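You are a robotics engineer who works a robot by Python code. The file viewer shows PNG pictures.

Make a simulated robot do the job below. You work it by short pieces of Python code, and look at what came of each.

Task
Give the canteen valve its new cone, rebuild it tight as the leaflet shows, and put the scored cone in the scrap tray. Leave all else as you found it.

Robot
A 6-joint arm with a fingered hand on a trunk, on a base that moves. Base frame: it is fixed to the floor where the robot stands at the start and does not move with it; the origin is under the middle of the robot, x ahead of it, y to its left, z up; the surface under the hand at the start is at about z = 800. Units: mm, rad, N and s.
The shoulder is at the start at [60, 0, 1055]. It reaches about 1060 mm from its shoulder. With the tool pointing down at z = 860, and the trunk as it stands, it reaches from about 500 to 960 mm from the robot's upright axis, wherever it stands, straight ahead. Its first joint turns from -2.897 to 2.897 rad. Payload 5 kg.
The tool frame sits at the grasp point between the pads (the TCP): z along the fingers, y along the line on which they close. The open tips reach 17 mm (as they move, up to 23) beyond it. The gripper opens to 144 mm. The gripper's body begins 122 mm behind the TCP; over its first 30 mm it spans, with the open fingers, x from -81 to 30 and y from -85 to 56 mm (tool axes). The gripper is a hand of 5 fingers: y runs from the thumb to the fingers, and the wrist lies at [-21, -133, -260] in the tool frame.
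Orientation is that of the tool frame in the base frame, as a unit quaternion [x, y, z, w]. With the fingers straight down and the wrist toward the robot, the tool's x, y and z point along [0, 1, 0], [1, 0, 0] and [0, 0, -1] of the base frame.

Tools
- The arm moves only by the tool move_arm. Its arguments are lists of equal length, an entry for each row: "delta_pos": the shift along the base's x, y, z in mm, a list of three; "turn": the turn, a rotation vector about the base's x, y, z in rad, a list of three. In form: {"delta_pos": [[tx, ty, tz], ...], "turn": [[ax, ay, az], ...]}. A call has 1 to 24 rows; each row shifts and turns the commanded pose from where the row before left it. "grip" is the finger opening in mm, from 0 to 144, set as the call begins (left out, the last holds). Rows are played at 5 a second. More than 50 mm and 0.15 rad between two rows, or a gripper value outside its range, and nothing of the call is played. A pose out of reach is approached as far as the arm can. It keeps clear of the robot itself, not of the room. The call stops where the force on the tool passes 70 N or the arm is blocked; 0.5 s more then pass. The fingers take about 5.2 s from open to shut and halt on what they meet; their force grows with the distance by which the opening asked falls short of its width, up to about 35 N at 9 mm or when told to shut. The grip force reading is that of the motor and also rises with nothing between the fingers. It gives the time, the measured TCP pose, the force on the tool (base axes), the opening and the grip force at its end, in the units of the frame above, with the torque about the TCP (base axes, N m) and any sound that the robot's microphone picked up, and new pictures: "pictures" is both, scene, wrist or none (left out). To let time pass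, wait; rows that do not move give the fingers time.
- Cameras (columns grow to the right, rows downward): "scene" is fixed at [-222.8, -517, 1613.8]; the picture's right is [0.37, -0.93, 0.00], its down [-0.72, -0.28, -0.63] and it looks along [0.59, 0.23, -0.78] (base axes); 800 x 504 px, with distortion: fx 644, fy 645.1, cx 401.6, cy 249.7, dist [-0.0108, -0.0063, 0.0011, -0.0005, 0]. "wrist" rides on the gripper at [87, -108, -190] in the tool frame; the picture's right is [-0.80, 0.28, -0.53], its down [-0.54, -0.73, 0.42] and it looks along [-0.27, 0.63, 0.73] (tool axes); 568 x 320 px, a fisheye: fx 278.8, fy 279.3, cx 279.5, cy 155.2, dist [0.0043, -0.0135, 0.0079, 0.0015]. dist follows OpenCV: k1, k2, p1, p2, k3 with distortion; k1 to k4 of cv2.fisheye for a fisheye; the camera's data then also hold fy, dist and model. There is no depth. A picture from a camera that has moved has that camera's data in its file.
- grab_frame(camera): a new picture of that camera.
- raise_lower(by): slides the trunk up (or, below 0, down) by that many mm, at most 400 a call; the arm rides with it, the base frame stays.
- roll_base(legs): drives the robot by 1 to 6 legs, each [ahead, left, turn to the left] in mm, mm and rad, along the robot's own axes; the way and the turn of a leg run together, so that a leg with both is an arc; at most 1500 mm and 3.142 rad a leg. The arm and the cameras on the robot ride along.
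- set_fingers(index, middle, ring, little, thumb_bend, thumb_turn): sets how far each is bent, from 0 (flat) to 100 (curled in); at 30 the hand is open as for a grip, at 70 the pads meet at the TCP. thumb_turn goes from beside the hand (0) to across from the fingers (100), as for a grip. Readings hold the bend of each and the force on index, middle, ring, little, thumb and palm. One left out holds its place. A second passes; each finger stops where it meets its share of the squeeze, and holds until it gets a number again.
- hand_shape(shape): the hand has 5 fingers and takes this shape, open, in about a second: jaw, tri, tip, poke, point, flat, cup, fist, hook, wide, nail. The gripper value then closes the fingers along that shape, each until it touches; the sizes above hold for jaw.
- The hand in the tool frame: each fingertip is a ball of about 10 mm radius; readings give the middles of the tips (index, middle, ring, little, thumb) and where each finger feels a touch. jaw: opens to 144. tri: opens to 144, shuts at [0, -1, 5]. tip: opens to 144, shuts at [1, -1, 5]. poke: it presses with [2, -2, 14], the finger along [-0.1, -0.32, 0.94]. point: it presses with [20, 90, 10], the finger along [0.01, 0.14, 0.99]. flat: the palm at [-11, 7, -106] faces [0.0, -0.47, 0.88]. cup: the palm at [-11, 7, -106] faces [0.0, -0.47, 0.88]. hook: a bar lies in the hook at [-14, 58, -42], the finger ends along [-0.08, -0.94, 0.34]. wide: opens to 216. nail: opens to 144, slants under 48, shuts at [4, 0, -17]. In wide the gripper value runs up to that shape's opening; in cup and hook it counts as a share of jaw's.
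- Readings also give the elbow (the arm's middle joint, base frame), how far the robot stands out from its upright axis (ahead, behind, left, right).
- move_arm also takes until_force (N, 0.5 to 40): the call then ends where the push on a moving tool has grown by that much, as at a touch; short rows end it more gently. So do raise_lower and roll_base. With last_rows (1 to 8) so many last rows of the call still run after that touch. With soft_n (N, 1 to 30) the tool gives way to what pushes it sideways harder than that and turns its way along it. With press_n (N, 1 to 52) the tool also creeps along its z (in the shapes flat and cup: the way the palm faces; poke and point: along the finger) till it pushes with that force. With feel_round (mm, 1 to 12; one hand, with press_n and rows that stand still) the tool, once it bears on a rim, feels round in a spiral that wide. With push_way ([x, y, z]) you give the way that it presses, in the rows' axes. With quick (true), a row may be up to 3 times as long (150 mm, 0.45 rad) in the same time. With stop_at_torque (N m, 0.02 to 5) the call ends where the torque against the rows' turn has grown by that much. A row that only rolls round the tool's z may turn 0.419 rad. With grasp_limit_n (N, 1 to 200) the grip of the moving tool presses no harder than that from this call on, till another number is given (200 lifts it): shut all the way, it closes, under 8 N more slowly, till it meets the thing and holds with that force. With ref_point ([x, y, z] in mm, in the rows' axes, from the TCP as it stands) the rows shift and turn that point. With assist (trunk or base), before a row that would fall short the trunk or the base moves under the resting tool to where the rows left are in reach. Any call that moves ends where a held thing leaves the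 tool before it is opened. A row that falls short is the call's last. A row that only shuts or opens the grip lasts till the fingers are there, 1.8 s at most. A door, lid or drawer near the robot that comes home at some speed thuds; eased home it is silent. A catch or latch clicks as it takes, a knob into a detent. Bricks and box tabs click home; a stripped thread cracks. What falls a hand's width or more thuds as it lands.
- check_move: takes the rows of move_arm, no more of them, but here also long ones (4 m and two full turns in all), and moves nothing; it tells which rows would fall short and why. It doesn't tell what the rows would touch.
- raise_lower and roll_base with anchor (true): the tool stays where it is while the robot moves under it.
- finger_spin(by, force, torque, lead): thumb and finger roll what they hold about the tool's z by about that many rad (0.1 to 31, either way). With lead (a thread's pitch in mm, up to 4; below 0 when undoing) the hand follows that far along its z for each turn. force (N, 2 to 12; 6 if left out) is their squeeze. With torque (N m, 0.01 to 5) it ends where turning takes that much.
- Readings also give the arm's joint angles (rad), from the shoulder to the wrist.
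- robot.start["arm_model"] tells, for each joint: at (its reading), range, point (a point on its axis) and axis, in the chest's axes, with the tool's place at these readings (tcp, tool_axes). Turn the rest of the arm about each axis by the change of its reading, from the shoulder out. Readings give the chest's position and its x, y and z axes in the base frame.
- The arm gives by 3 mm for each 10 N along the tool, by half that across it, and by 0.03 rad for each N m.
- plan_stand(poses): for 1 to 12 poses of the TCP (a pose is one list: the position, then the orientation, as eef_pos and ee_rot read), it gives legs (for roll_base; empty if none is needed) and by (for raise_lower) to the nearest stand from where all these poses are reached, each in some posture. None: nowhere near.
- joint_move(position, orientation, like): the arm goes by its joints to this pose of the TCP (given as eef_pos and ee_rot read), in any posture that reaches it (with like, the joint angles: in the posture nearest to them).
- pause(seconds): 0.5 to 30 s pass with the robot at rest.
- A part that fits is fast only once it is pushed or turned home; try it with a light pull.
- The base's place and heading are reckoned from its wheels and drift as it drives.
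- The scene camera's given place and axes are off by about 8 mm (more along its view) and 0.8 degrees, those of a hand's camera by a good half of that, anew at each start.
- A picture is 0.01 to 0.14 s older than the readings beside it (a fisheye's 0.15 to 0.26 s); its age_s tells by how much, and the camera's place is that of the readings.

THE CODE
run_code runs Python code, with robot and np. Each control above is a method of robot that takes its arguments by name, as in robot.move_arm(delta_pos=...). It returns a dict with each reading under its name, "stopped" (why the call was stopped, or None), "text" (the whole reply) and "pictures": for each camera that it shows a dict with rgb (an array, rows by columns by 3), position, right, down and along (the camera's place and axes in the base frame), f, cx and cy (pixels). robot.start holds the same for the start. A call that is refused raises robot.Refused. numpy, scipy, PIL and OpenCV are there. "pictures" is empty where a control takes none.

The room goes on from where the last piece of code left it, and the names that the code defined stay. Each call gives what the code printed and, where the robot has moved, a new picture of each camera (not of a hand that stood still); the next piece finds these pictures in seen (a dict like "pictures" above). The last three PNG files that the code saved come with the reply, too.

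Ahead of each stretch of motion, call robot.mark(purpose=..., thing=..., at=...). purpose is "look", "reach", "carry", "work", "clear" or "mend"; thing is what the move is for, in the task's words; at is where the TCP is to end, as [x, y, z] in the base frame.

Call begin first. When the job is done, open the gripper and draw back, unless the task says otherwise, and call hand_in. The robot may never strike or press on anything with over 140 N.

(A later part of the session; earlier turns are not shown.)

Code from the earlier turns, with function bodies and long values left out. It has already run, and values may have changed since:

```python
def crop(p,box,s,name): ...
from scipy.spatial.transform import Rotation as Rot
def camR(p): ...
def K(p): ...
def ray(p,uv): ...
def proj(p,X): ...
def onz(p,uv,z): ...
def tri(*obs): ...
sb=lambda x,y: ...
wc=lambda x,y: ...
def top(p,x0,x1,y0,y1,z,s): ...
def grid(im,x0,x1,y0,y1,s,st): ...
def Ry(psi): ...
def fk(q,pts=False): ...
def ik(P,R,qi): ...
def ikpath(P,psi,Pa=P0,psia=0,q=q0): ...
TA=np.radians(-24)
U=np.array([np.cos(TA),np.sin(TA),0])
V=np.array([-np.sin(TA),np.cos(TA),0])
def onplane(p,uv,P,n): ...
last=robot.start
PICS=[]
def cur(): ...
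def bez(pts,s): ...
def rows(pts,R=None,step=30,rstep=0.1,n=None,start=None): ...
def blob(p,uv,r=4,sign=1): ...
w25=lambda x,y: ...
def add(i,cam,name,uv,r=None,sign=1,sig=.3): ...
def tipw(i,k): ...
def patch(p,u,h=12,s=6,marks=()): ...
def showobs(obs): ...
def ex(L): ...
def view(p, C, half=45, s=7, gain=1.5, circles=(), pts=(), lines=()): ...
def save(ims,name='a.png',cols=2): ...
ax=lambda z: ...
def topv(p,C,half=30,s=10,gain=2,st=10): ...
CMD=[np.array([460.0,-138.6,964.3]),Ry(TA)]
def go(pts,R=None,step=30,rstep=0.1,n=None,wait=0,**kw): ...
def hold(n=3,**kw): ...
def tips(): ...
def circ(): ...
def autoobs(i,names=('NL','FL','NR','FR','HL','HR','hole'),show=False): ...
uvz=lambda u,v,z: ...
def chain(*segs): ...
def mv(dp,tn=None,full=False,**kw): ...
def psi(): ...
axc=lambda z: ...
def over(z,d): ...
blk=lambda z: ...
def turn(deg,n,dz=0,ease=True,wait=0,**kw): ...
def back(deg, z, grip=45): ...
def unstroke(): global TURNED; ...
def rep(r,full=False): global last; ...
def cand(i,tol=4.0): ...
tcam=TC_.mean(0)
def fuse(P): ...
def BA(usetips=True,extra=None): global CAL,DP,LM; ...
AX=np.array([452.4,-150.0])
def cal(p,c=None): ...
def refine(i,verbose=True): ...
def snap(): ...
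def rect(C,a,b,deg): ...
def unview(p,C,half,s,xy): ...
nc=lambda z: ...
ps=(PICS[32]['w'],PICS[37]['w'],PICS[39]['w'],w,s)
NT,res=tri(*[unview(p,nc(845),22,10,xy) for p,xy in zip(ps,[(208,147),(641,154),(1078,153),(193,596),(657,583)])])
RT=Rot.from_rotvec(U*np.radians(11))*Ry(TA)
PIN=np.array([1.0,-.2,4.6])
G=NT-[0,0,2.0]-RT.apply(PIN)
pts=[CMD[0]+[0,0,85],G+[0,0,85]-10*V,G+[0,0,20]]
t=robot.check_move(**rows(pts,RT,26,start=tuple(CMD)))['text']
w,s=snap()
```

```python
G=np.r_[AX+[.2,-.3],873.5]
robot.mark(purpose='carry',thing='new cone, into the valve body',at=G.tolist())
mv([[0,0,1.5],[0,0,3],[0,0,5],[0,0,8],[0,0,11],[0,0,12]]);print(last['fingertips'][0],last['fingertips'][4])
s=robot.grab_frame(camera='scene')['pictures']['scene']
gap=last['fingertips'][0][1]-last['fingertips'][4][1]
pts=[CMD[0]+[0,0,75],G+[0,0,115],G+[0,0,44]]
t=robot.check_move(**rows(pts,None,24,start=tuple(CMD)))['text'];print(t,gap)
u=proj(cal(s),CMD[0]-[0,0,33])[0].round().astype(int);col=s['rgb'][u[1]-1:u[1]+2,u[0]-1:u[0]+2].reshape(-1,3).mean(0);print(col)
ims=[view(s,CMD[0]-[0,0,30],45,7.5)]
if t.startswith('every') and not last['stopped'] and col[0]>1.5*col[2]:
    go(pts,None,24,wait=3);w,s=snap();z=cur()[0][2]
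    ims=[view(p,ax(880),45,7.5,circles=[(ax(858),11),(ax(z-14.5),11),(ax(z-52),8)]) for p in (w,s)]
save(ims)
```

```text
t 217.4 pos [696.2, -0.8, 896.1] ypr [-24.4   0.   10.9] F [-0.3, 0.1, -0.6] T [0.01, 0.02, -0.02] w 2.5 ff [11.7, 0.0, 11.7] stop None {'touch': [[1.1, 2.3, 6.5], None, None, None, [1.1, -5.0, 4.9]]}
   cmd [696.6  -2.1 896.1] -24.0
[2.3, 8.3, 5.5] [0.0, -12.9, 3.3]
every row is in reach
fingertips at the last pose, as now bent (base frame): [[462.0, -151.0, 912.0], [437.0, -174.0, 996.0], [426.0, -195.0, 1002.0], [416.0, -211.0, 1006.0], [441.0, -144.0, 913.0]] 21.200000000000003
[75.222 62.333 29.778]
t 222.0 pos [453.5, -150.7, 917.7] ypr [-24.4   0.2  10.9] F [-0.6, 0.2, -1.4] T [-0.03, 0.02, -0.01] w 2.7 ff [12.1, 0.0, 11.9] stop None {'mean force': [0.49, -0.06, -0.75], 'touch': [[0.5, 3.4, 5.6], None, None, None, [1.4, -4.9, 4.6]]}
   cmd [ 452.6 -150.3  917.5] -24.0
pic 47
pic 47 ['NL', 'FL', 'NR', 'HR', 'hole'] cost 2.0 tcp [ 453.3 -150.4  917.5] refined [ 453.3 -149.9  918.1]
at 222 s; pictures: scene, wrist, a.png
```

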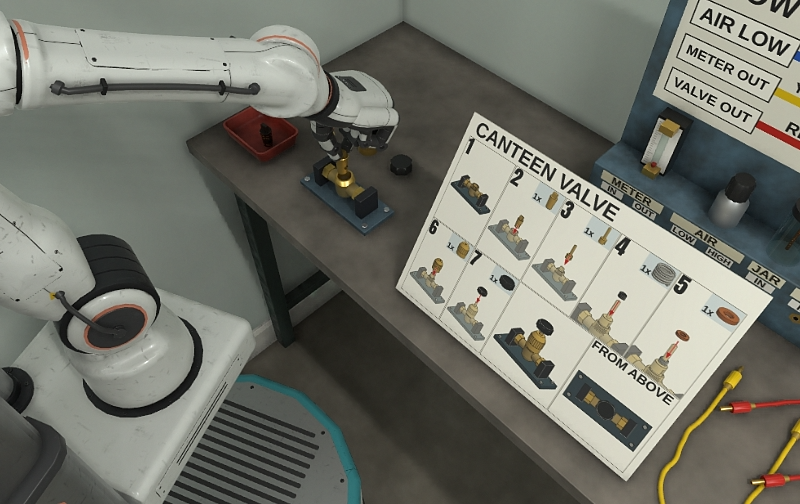

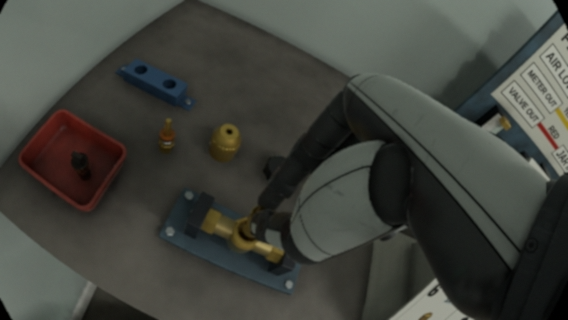

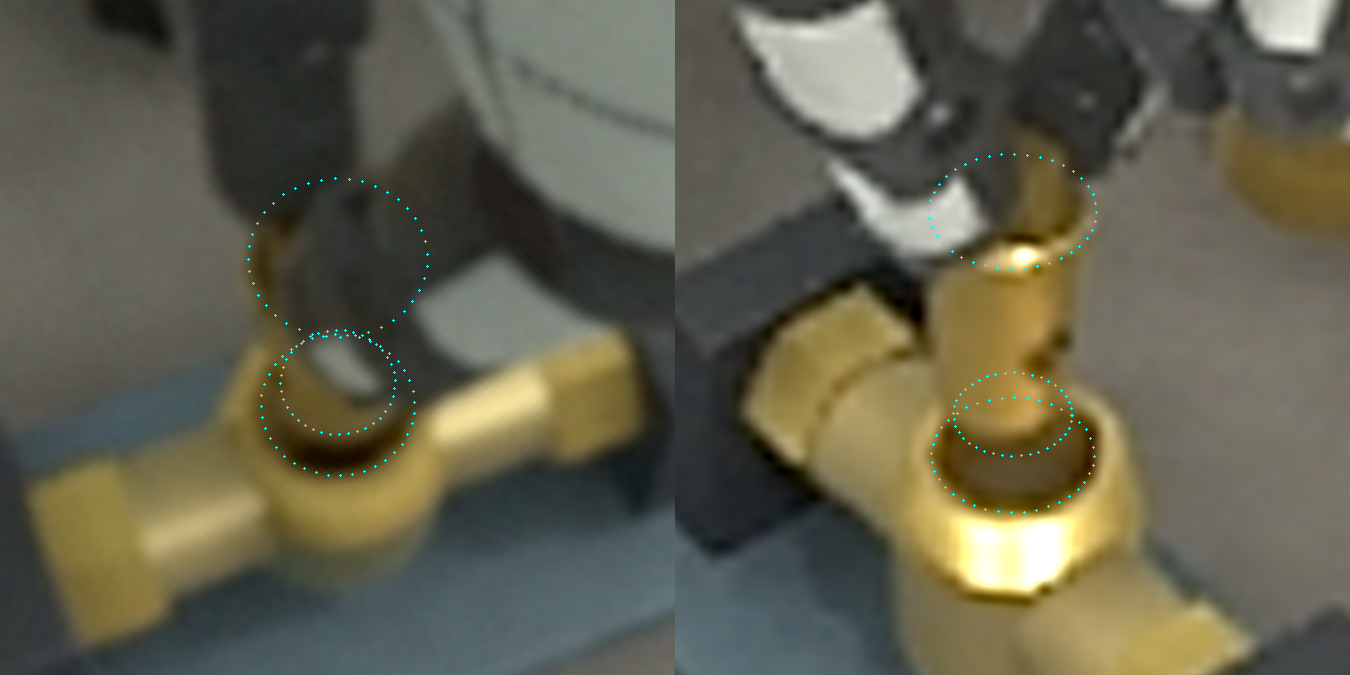

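```python
d=np.array([.7,-1.3,0]);axr=np.array([np.cos(np.radians(28.6)),np.sin(np.radians(28.6)),0])
print(np.cross(-axr,[0,0,-1]))
mv([d*.6+[0,0,-2],[0,0,-4],[0,0,-5],[0,0,-5],[0,0,-5],[0,0,-5],[0,0,-4]],[-axr*.015,-axr*.015]+[[0,0,0]]*5,until_force=3)
hold(2);w,s=snap();z=cur()[0][2]
save([view(p,ax(870),30,11,circles=[(ax(858),11),(ax(z-14.5),11)]) for p in (w,s)])
```

```text
[ 0.479 -0.878  0.   ]
t 223.9 pos [451.9, -151.5, 886.6] ypr [-24.4  -1.1  10. ] F [0.0, -0.2, -0.4] T [-0.05, 0.01, 0.05] w 2.6 ff [12.8, 0.0, 11.7] stop None {'touch': [[1.1, 2.7, 5.6], None, None, None, [1.6, -5.2, 4.7]]}
   cmd [ 453.  -151.1  887.5] -24.0
t 224.4 pos [451.9, -151.5, 886.7] ypr [-24.4  -1.1  10. ] F [0.8, -1.0, -1.5] T [0.03, -0.05, -0.02] w 2.7 ff [12.3, 0.0, 11.0] stop None {'mean force': [0.65, 0.1, -0.71], 'touch': [[1.2, 3.5, 6.3], None, None, None, [1.0, -4.5, 3.5]]}
   cmd [ 453.  -151.1  887.5] -24.0
pic 48
pic 48 ['NL', 'NR', 'HR', 'hole', 'FL'] cost 1.1 tcp [ 452.  -150.6  887.3] refined [ 452.5 -150.6  887.6]
at 224 s; pictures: scene, wrist, a.png
```

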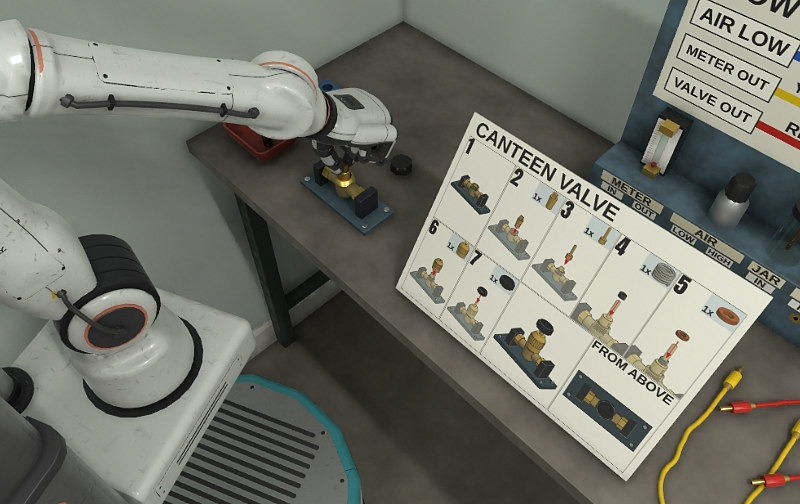

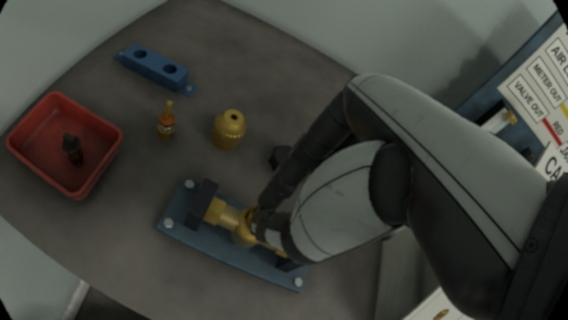

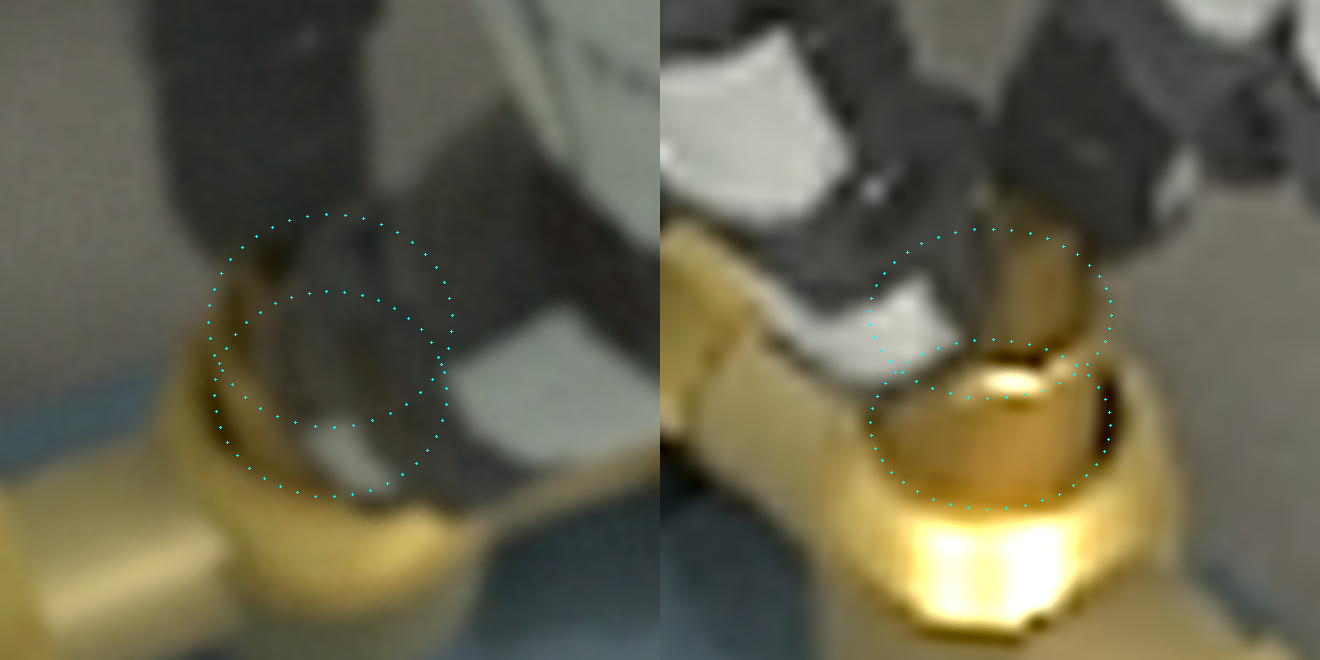

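```python
mv([[.6,0,-3],[0,0,-3],[0,0,-3]]+[[0,0,-1.3]]*9,until_force=5)
hold(3);w,s=snap();z=cur()[0][2]
save([view(p,ax(870),30,11,circles=[(ax(858),11)]) for p in (w,s)])
```

```text
t 226.9 pos [453.7, -151.1, 874.4] ypr [-24.5  -1.3  10.1] F [0.6, 0.1, 0.6] T [-0.03, -0.08, -0.01] w 2.7 ff [15.4, 0.1, 11.5] stop stopped in row 10: the force on the tool changed by as much as was asked; the commanded pose now lies on the row's line, as far along as the tool got {'touch': [[-0.2, 4.6, 8.5], None, None, None, [0.9, -5.3, 4.1]]}
   cmd [ 453.6 -151.1  874.4] -24.0
t 227.5 pos [453.7, -151.1, 874.4] ypr [-24.5  -1.3  10.1] F [0.0, 0.5, 0.6] T [-0.04, -0.04, 0.02] w 2.7 ff [15.4, 0.0, 11.5] stop None {'mean force': [0.01, 0.2, 1.31], 'touch': [[-0.1, 4.3, 8.1], None, None, None, [0.9, -5.3, 2.7]]}
   cmd [ 453.6 -151.1  874.4] -24.0
pic 49
pic 49 ['NL', 'FL', 'NR', 'HR', 'hole'] cost 1.2 tcp [ 453.1 -150.9  874.8] refined [ 453.3 -150.8  874.7]
at 228 s; pictures: scene, wrist, a.png
```

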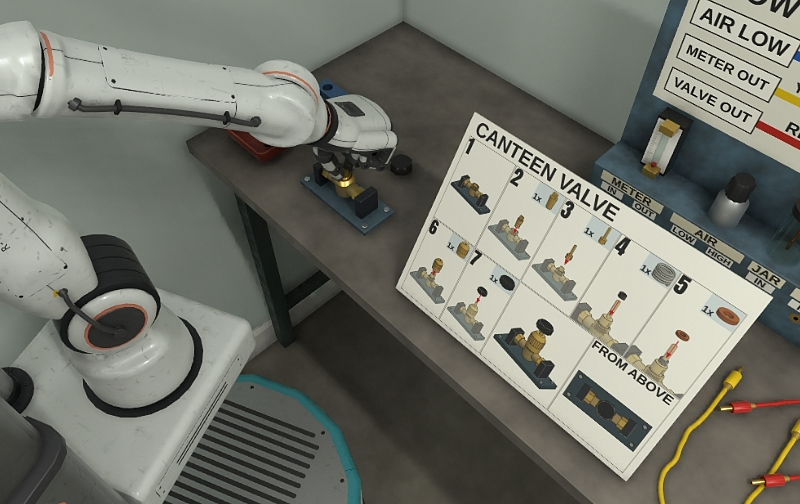

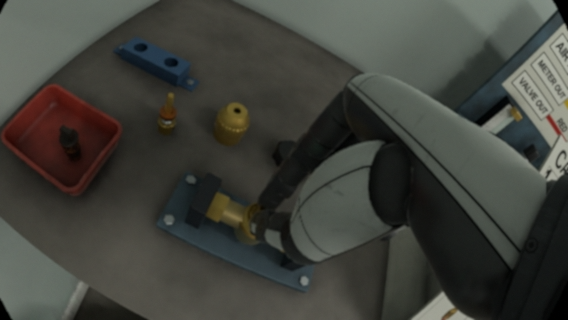

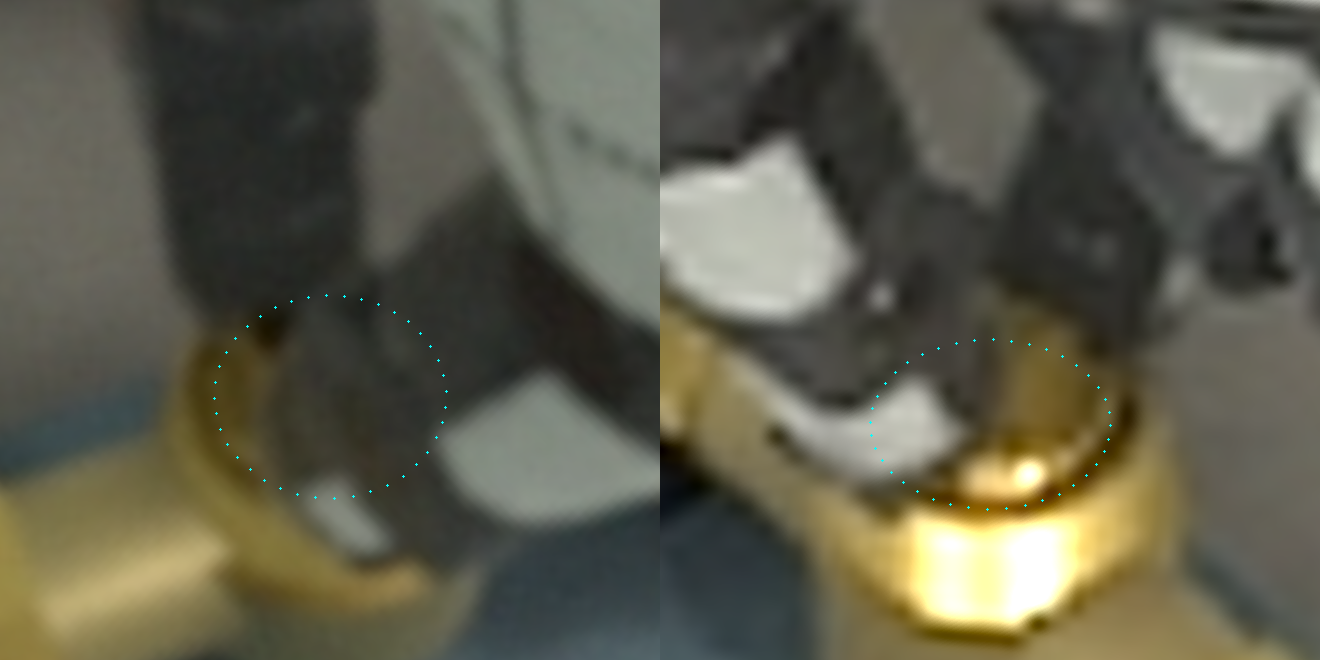

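```python
robot.mark(purpose='clear',thing='new cone',at=(CMD[0]+[0,0,35]).tolist())
hold(5,grip=21);w,s=snap()
SQ=np.array([579.3,-58.8]);sq=lambda z:np.r_[SQ,z]
ps=(PICS[39]['w'],PICS[41]['w'],PICS[47]['w'],w,PICS[45]['s'])
save([view(p,sq(830),36.5,6,circles=[(sq(858),4),(sq(800),10.3)]) for p in ps]+[view(w,ax(865),21.9,10,circles=[(ax(858),11)],lines=[rect(ax(871),6,14,-24.5)])[:438,:438]],cols=3)
```

```text
t 229.5 pos [453.6, -151.1, 874.0] ypr [-24.4  -1.1  10.2] F [-0.2, -1.0, 0.1] T [0.0, 0.0, -0.02] w 19.5 ff [0.1, 0.1, 0.1] stop None {'mean force': [0.05, -0.06, 0.37]}
   cmd [ 453.6 -151.1  874.4] -24.0
pic 50
pic 50 ['NL', 'HR', 'hole', 'NR'] cost 0.7 tcp [ 453.  -150.7  874.4] refined [ 453.1 -150.8  874.3]
at 230 s; pictures: scene, wrist, a.png
```

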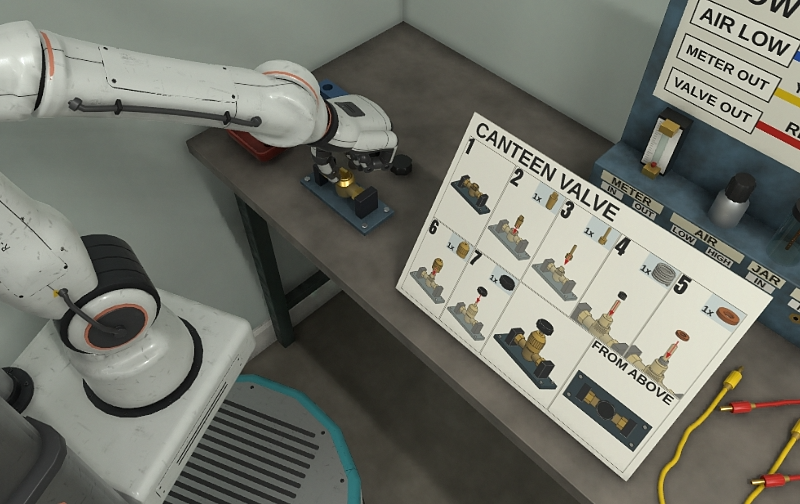

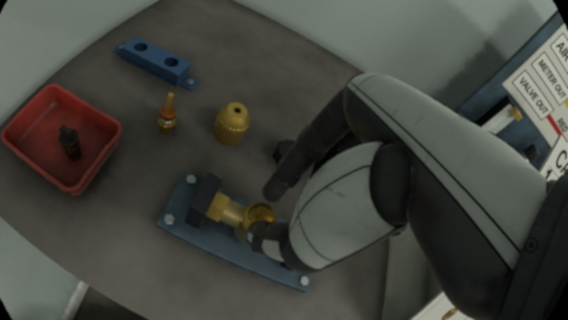

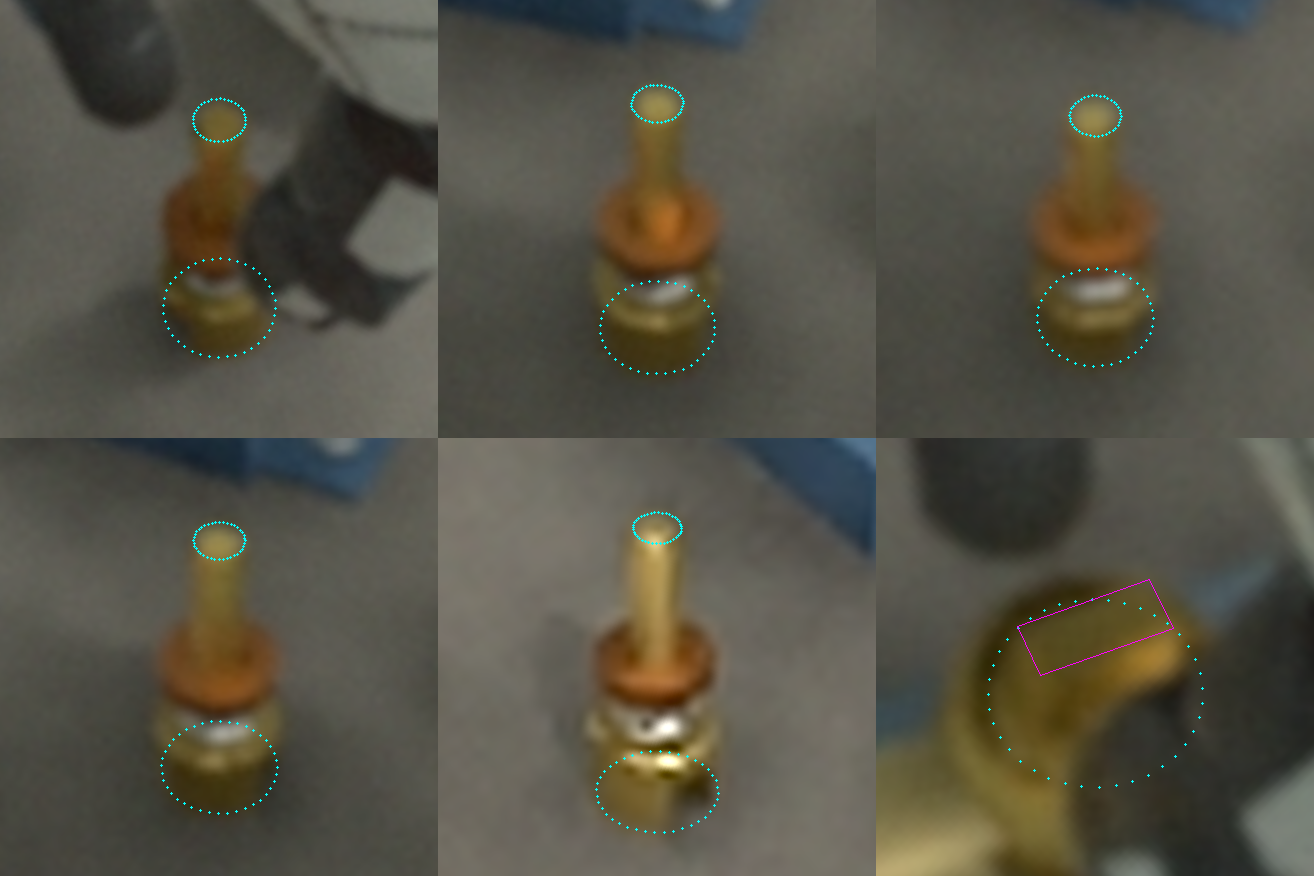

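```python
SQ=np.array([579.3,-58.6])
G=sq(853)-Ry(TA).apply([.8,-.2,0])
robot.mark(purpose='reach',thing='spindle with spring and washer',at=G.tolist())
c=CMD[0].copy()
rw=rows([c+[0,0,70],G+[0,0,105],G+[0,0,26]],Ry(TA),24,start=tuple(CMD))
dp=rw['delta_pos']+[[0,0,-8],[0,0,-8],[0,0,-6],[0,0,-4]]+[[0,0,0]]*3
mv(dp,rw['turn']+[[0,0,0]]*7)
w,s=snap();print(last['fingertips'][0],last['fingertips'][4])
save([view(p,sq(835),40,8,circles=[(sq(858),4),(sq(800),10.3)],pts=list(tips())) for p in (w,s)]+[view(p,ax(865),20,16,gain=g,circles=[(ax(858),11)],lines=[rect(ax(871),6,14,-24.5)]) for p,g in ((s,1.2),(PICS[39]['s'],2))])
```

```text
t 233.6 pos [577.9, -60.8, 852.6] ypr [-23.9  -0.1  -0.1] F [0.1, 0.5, -0.2] T [0.02, -0.02, -0.02] w 19.5 ff [0.0, 0.0, 0.0] stop None {'mean force': [-0.22, -0.27, 0.05]}
   cmd [579.2 -59.4 853. ] -24.0
pic 51
pic 51 ['FL', 'HL', 'HR', 'hole'] cost 2.3 tcp [578.4 -60.3 852.7] refined [578.6 -59.7 852.5]
[1.1, 20.4, 5.8] [0.1, -21.4, 4.3]
at 234 s; pictures: scene, wrist, a.png
```

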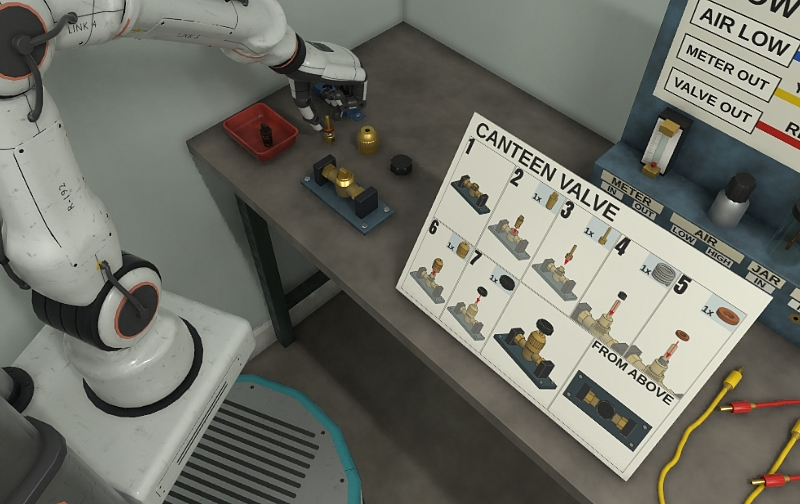

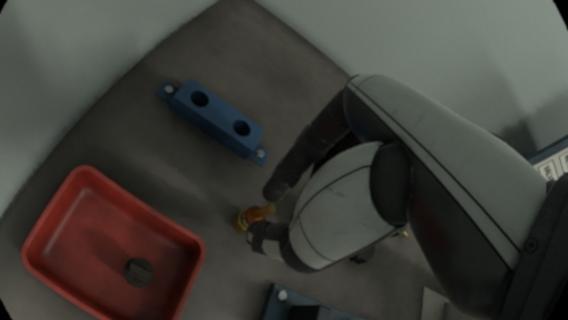

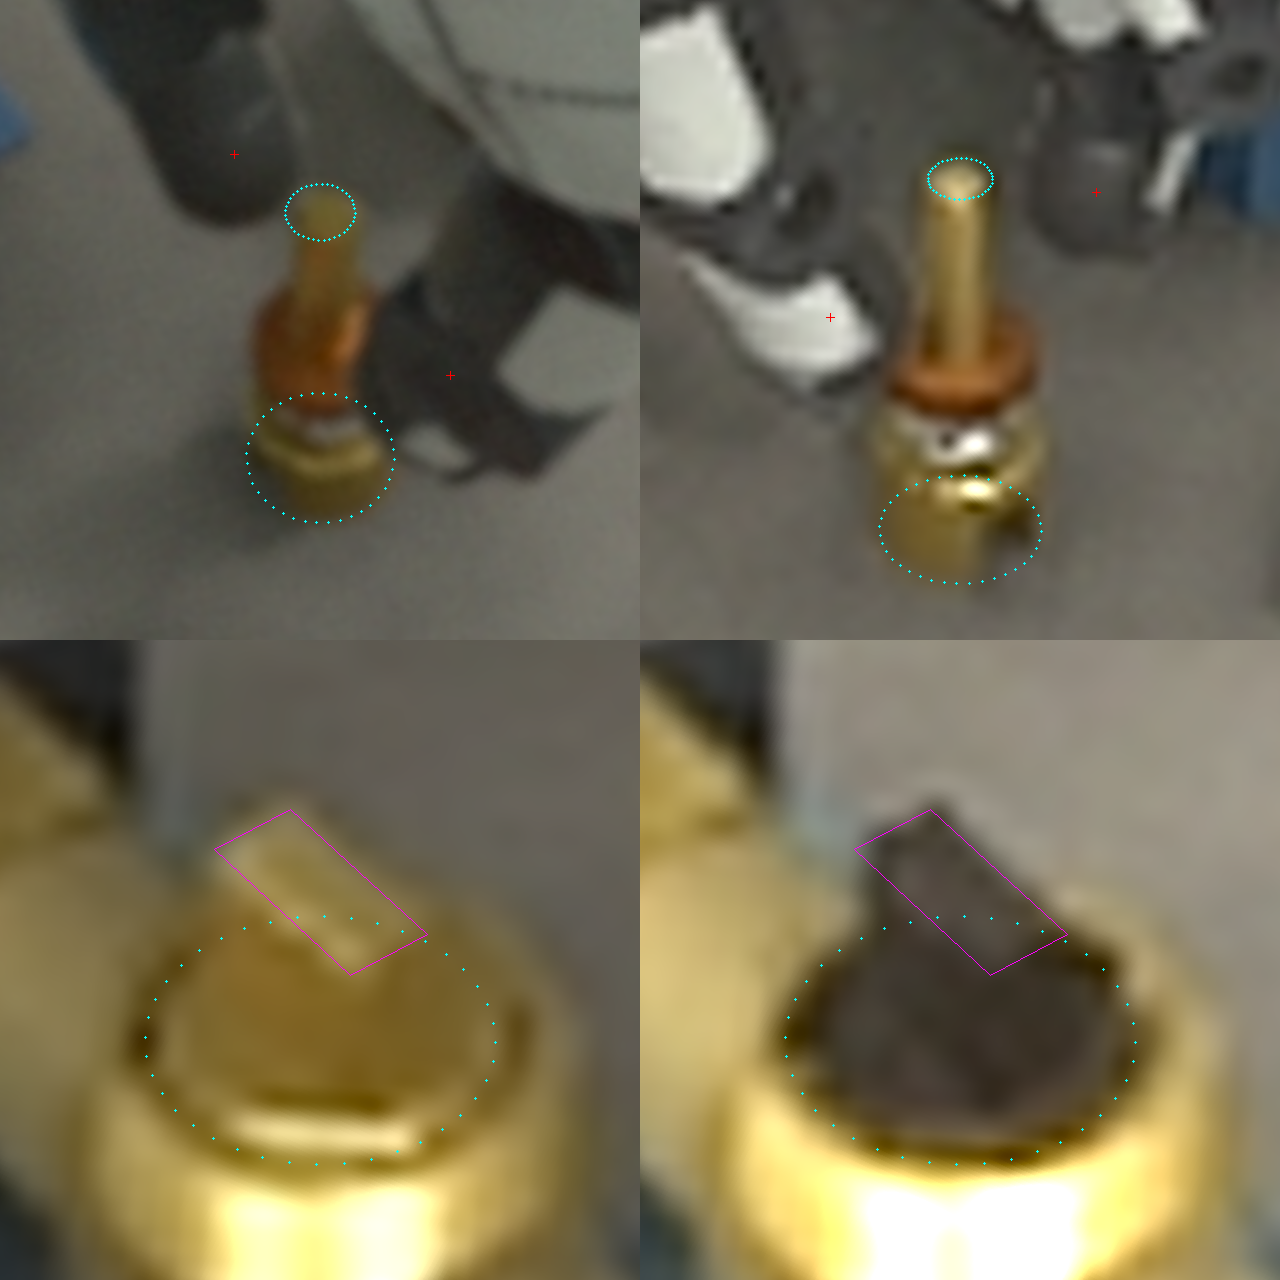

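```python
hold(8,grip=0,grasp_limit_n=9);print(last['fingertips'][0],last['fingertips'][4])
w,s=snap();ims=[view(p,sq(835),40,8,circles=[(sq(858),4),(sq(800),10.3)]) for p in (w,s)]
tc=last.get('touch')
if tc and tc[0] and tc[4] and tc[0][1]-tc[4][1]>5.5:
    G=ax(928.5)-Ry(TA).apply([.8,-.2,0])
    robot.mark(purpose='carry',thing='spindle with spring and washer, onto the new cone',at=(G-[0,0,16]).tolist())
    c=CMD[0].copy()
    rw=rows([c+[0,0,115],G+[0,0,60],G],None,20,start=(c+[0,0,6],CMD[1]))
    mv([[0,0,2],[0,0,4]]+rw['delta_pos']+[[0,0,0]]*3)
    w,s=snap();z=PICS[-1]['tcp2'][2]-52.5
    ims+=[view(p,ax(895),40,8,circles=[(ax(z+58),4),(ax(z),10.3)],lines=[rect(ax(871),6,14,-24.5)]) for p in (w,s)]
save(ims)
```

```text
t 236.2 pos [578.0, -60.8, 852.4] ypr [-23.9  -0.1  -0.1] F [0.0, 0.3, 0.3] T [0.0, 0.01, -0.01] w 3.4 ff [7.9, 0.0, 7.8] stop None {'mean force': [0.07, -0.02, 0.07], 'touch': [[1.1, 2.8, 5.5], None, None, None, [1.1, -5.1, 4.0]]}
   cmd [579.2 -59.4 853. ] -24.0
[2.3, 9.3, 6.1] [-0.8, -14.6, 3.2]
pic 52
pic 52 ['FL', 'HL', 'HR', 'hole'] cost 2.4 tcp [578.5 -60.3 852.5] refined [578.7 -59.7 852.4]
t 240.5 pos [451.2, -151.1, 927.6] ypr [-24.5   0.1  -0.1] F [-0.5, -0.9, -0.3] T [-0.01, 0.0, 0.0] w 2.0 ff [7.9, 0.0, 8.0] stop None {'mean force': [0.17, 0.02, -0.85], 'touch': [[1.5, 3.1, 6.2], None, None, None, [1.2, -5.1, 4.9]]}
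   cmd [ 452.3 -150.8  928.5] -24.0
pic 53
pic 53 ['NL', 'FL', 'HL', 'HR', 'hole', 'NR'] cost 0.6 tcp [ 451.  -150.9  928. ] refined [ 450.7 -150.8  927.8]
at 241 s; pictures: scene, wrist, a.png
```

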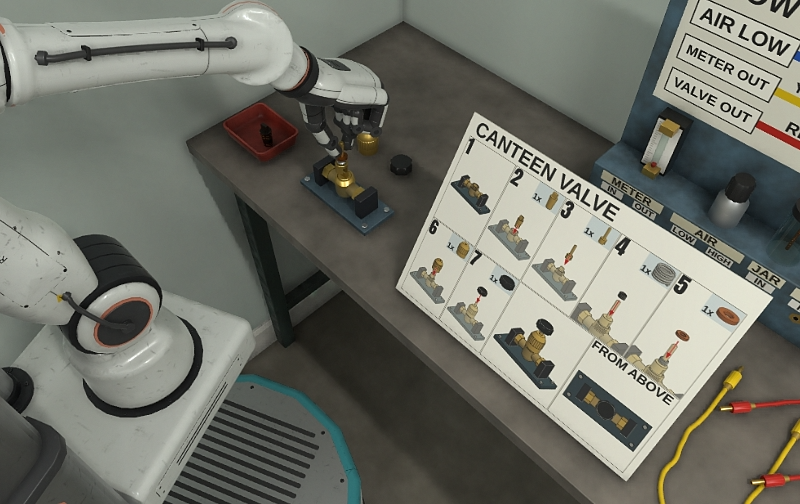

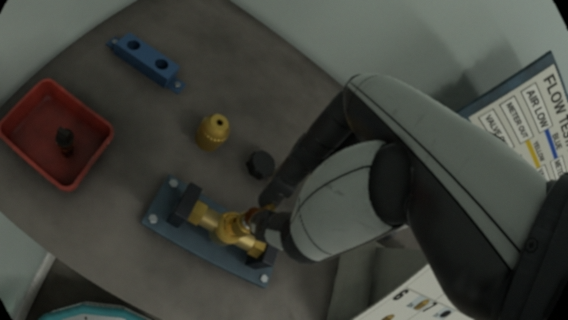

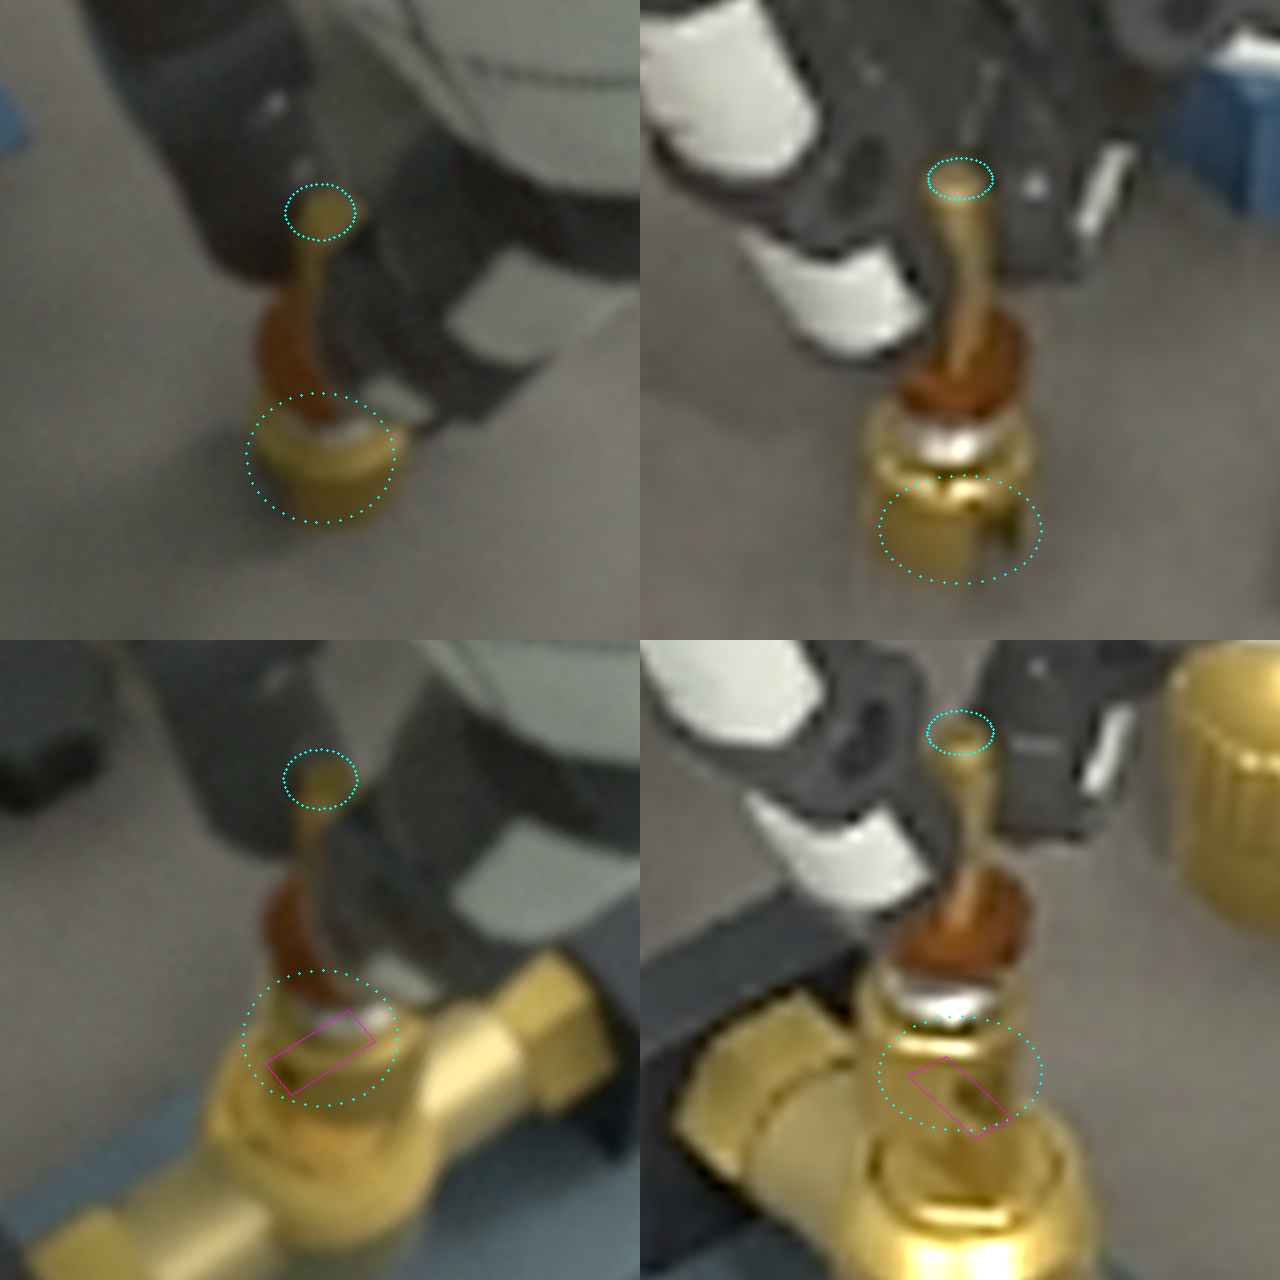

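```python
def spmodel(top,bot,deg,hw=3.6):
    top=np.array(top,float);bot=np.array(bot,float);a=(top-bot)/np.linalg.norm(top-bot)
    t=np.radians(deg);u=np.array([np.cos(t),np.sin(t),0]);u-=a*(u@a);u/=np.linalg.norm(u);v=np.cross(a,u);L=np.sqrt(10.3**2-hw**2)
    ls=[[bot+sg*L*v-hw*u,bot+sg*L*v-hw*u+12*a,bot+sg*L*v+hw*u+12*a,bot+sg*L*v+hw*u] for sg in(1,-1)]
    return dict(circles=[(top,4),(bot,10.3),(bot+18*a,10.3)],lines=ls)
w,s=PICS[53]['w'],PICS[53]['s']
m=spmodel(ax(933.3)+[-1,0,0],ax(875.3)+[-3.3,1,0],-27)
m0=spmodel(sq(858),sq(800),-24.5)
save([view(p,ax(882),22,10,gain=1.5) for p in (w,s)]+[view(PICS[51]['s'],sq(810),22,10,gain=1.7,**m0)]+[view(p,ax(882),22,10,gain=1.5,**m) for p in (w,s)]+[view(PICS[51]['w'],sq(810),22,10,gain=2.2,**m0)],cols=3)
```

```text
at 241 s; pictures: a.png
```

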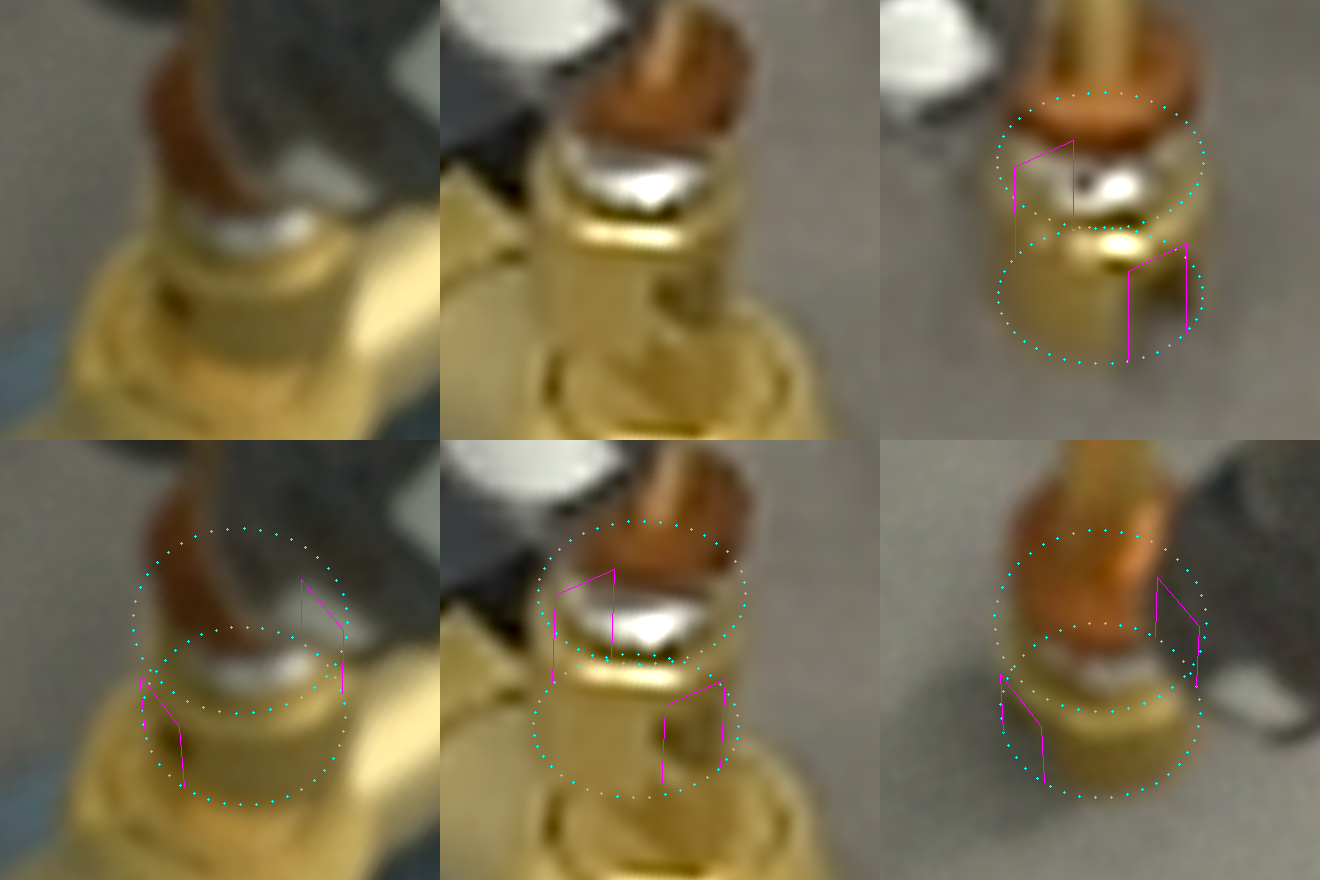

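```python
def align(top,bot,target,dyaw=0,n=3,wait=2,**kw):
    top=np.array(top,float);bot=np.array(bot,float);a=(top-bot)/np.linalg.norm(top-bot)
    Rr=Rot.from_rotvec([0,0,np.radians(dyaw)])*Rot.from_rotvec(np.cross(a,[0,0,1.]))
    tcp=PICS[-1]['tcp2'];new=np.array(target)+Rr.apply(tcp-bot)
    # the hand lands at random about 1 mm off its aim: aim between the last offset and the usual one
    off=.5*(tcp-CMD[0])+.5*np.array([-.5,0,-.3])
    return go([new-off],Rr*CMD[1],n=n,wait=wait,**kw)
TG=np.array([452.7,-150.0]);tg=lambda z:np.r_[TG,z]
align(ax(933.3)+[-1,0,0],ax(875.3)+[-4.6,1.35,0],tg(873.5),4.5)
w,s=snap();z=PICS[-1]['tcp2'][2]-52.5
m=spmodel(tg(z+58),tg(z),-24.5)
save([view(p,ax(895),40,8,**m) for p in (w,s)]+[view(p,ax(880),20,16) for p in (w,s)])
```

```text
t 241.6 pos [452.2, -150.5, 927.5] ypr [-19.8  -3.8   0.2] F [0.1, 0.1, -0.4] T [0.0, -0.03, 0.01] w 2.0 ff [8.0, 0.0, 8.0] stop None {'mean force': [-0.48, 0.04, -0.58], 'touch': [[0.7, 3.2, 5.7], None, None, None, [1.0, -5.0, 5.0]]}
   cmd [ 453.4 -150.9  926.6] -19.5
pic 54
pic 54 ['NL', 'HL', 'HR', 'hole', 'NR', 'FL'] cost 0.6 tcp [ 451.9 -150.1  926.9] refined [ 452.1 -150.1  927.1]
at 242 s; pictures: scene, wrist, a.png
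```

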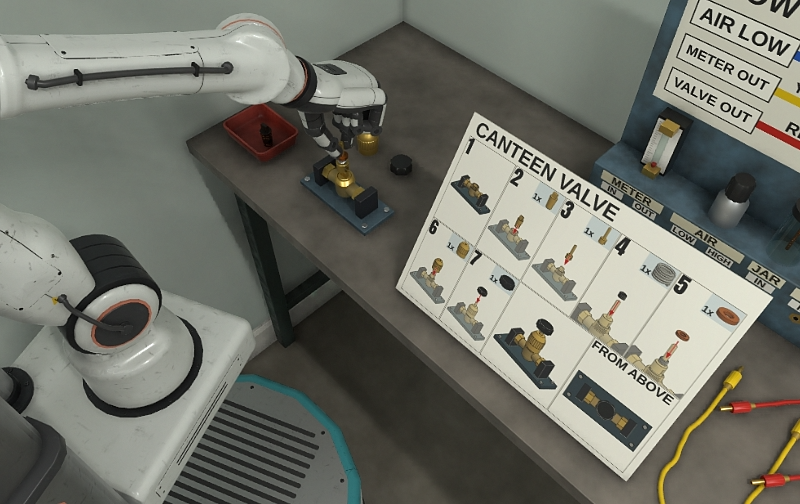

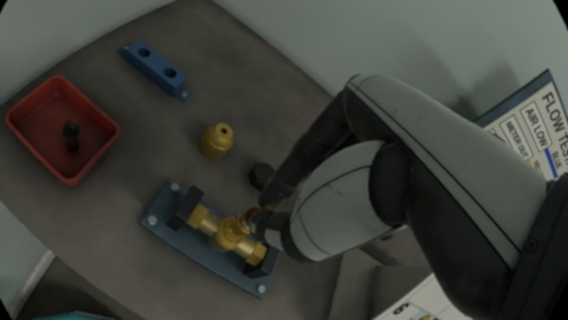

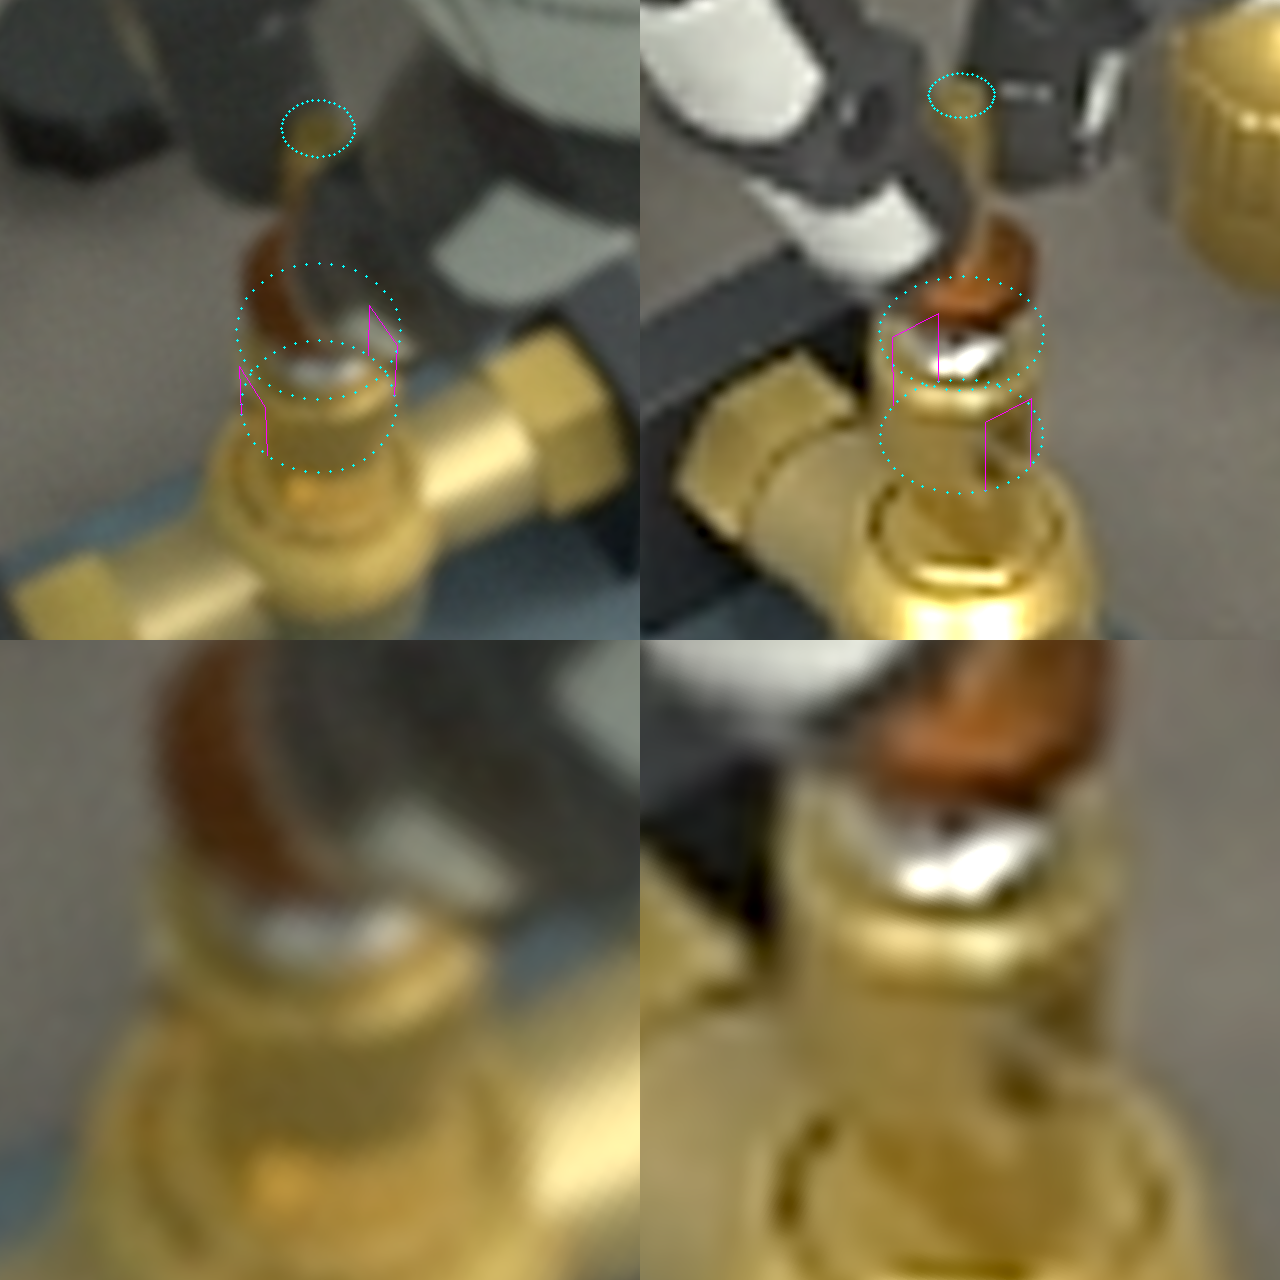

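```python
mv([[.3,-.7,-1],[0,0,-1.2],[0,0,-1.2],[0,0,-1.5]]+[[0,0,-2]]*4+[[0,0,-1.2]]*5,until_force=3)
hold(2);w,s=snap();z=PICS[-1]['tcp2'][2]-52.5;print(z)
m=spmodel(tg(z+58),tg(z),-24.5)
save([view(p,ax(888),40,8,**m) for p in (w,s)]+[view(p,ax(870),20,16) for p in (w,s)])
```

```text
t 244.7 pos [452.3, -150.4, 912.8] ypr [-19.8  -3.8   0.2] F [-0.2, 0.7, -0.3] T [0.04, -0.02, 0.0] w 2.0 ff [8.1, 0.0, 8.2] stop stopped in row 13: the force on the tool changed by as much as was asked; the commanded pose now lies on the row's line, as far along as the tool got {'touch': [[1.0, 3.7, 6.2], None, None, None, [1.1, -5.2, 5.1]]}
   cmd [ 453.7 -151.6  912.8] -19.5
t 245.1 pos [452.4, -150.4, 912.8] ypr [-19.8  -3.8   0.2] F [-0.2, 0.3, -0.4] T [0.02, 0.02, 0.01] w 2.0 ff [8.1, 0.1, 8.1] stop None {'mean force': [-0.12, 0.19, -0.1], 'touch': [[1.1, 2.8, 6.0], None, None, None, [1.6, -5.3, 5.0]]}
   cmd [ 453.7 -151.6  912.8] -19.5
pic 55
pic 55 ['NL', 'FL', 'NR', 'HL', 'HR', 'hole'] cost 2.0 tcp [ 453.3 -150.8  911.9] refined [ 453.2 -151.3  912.3]
859.7653959017989
at 245 s; pictures: scene, wrist, a.png
```

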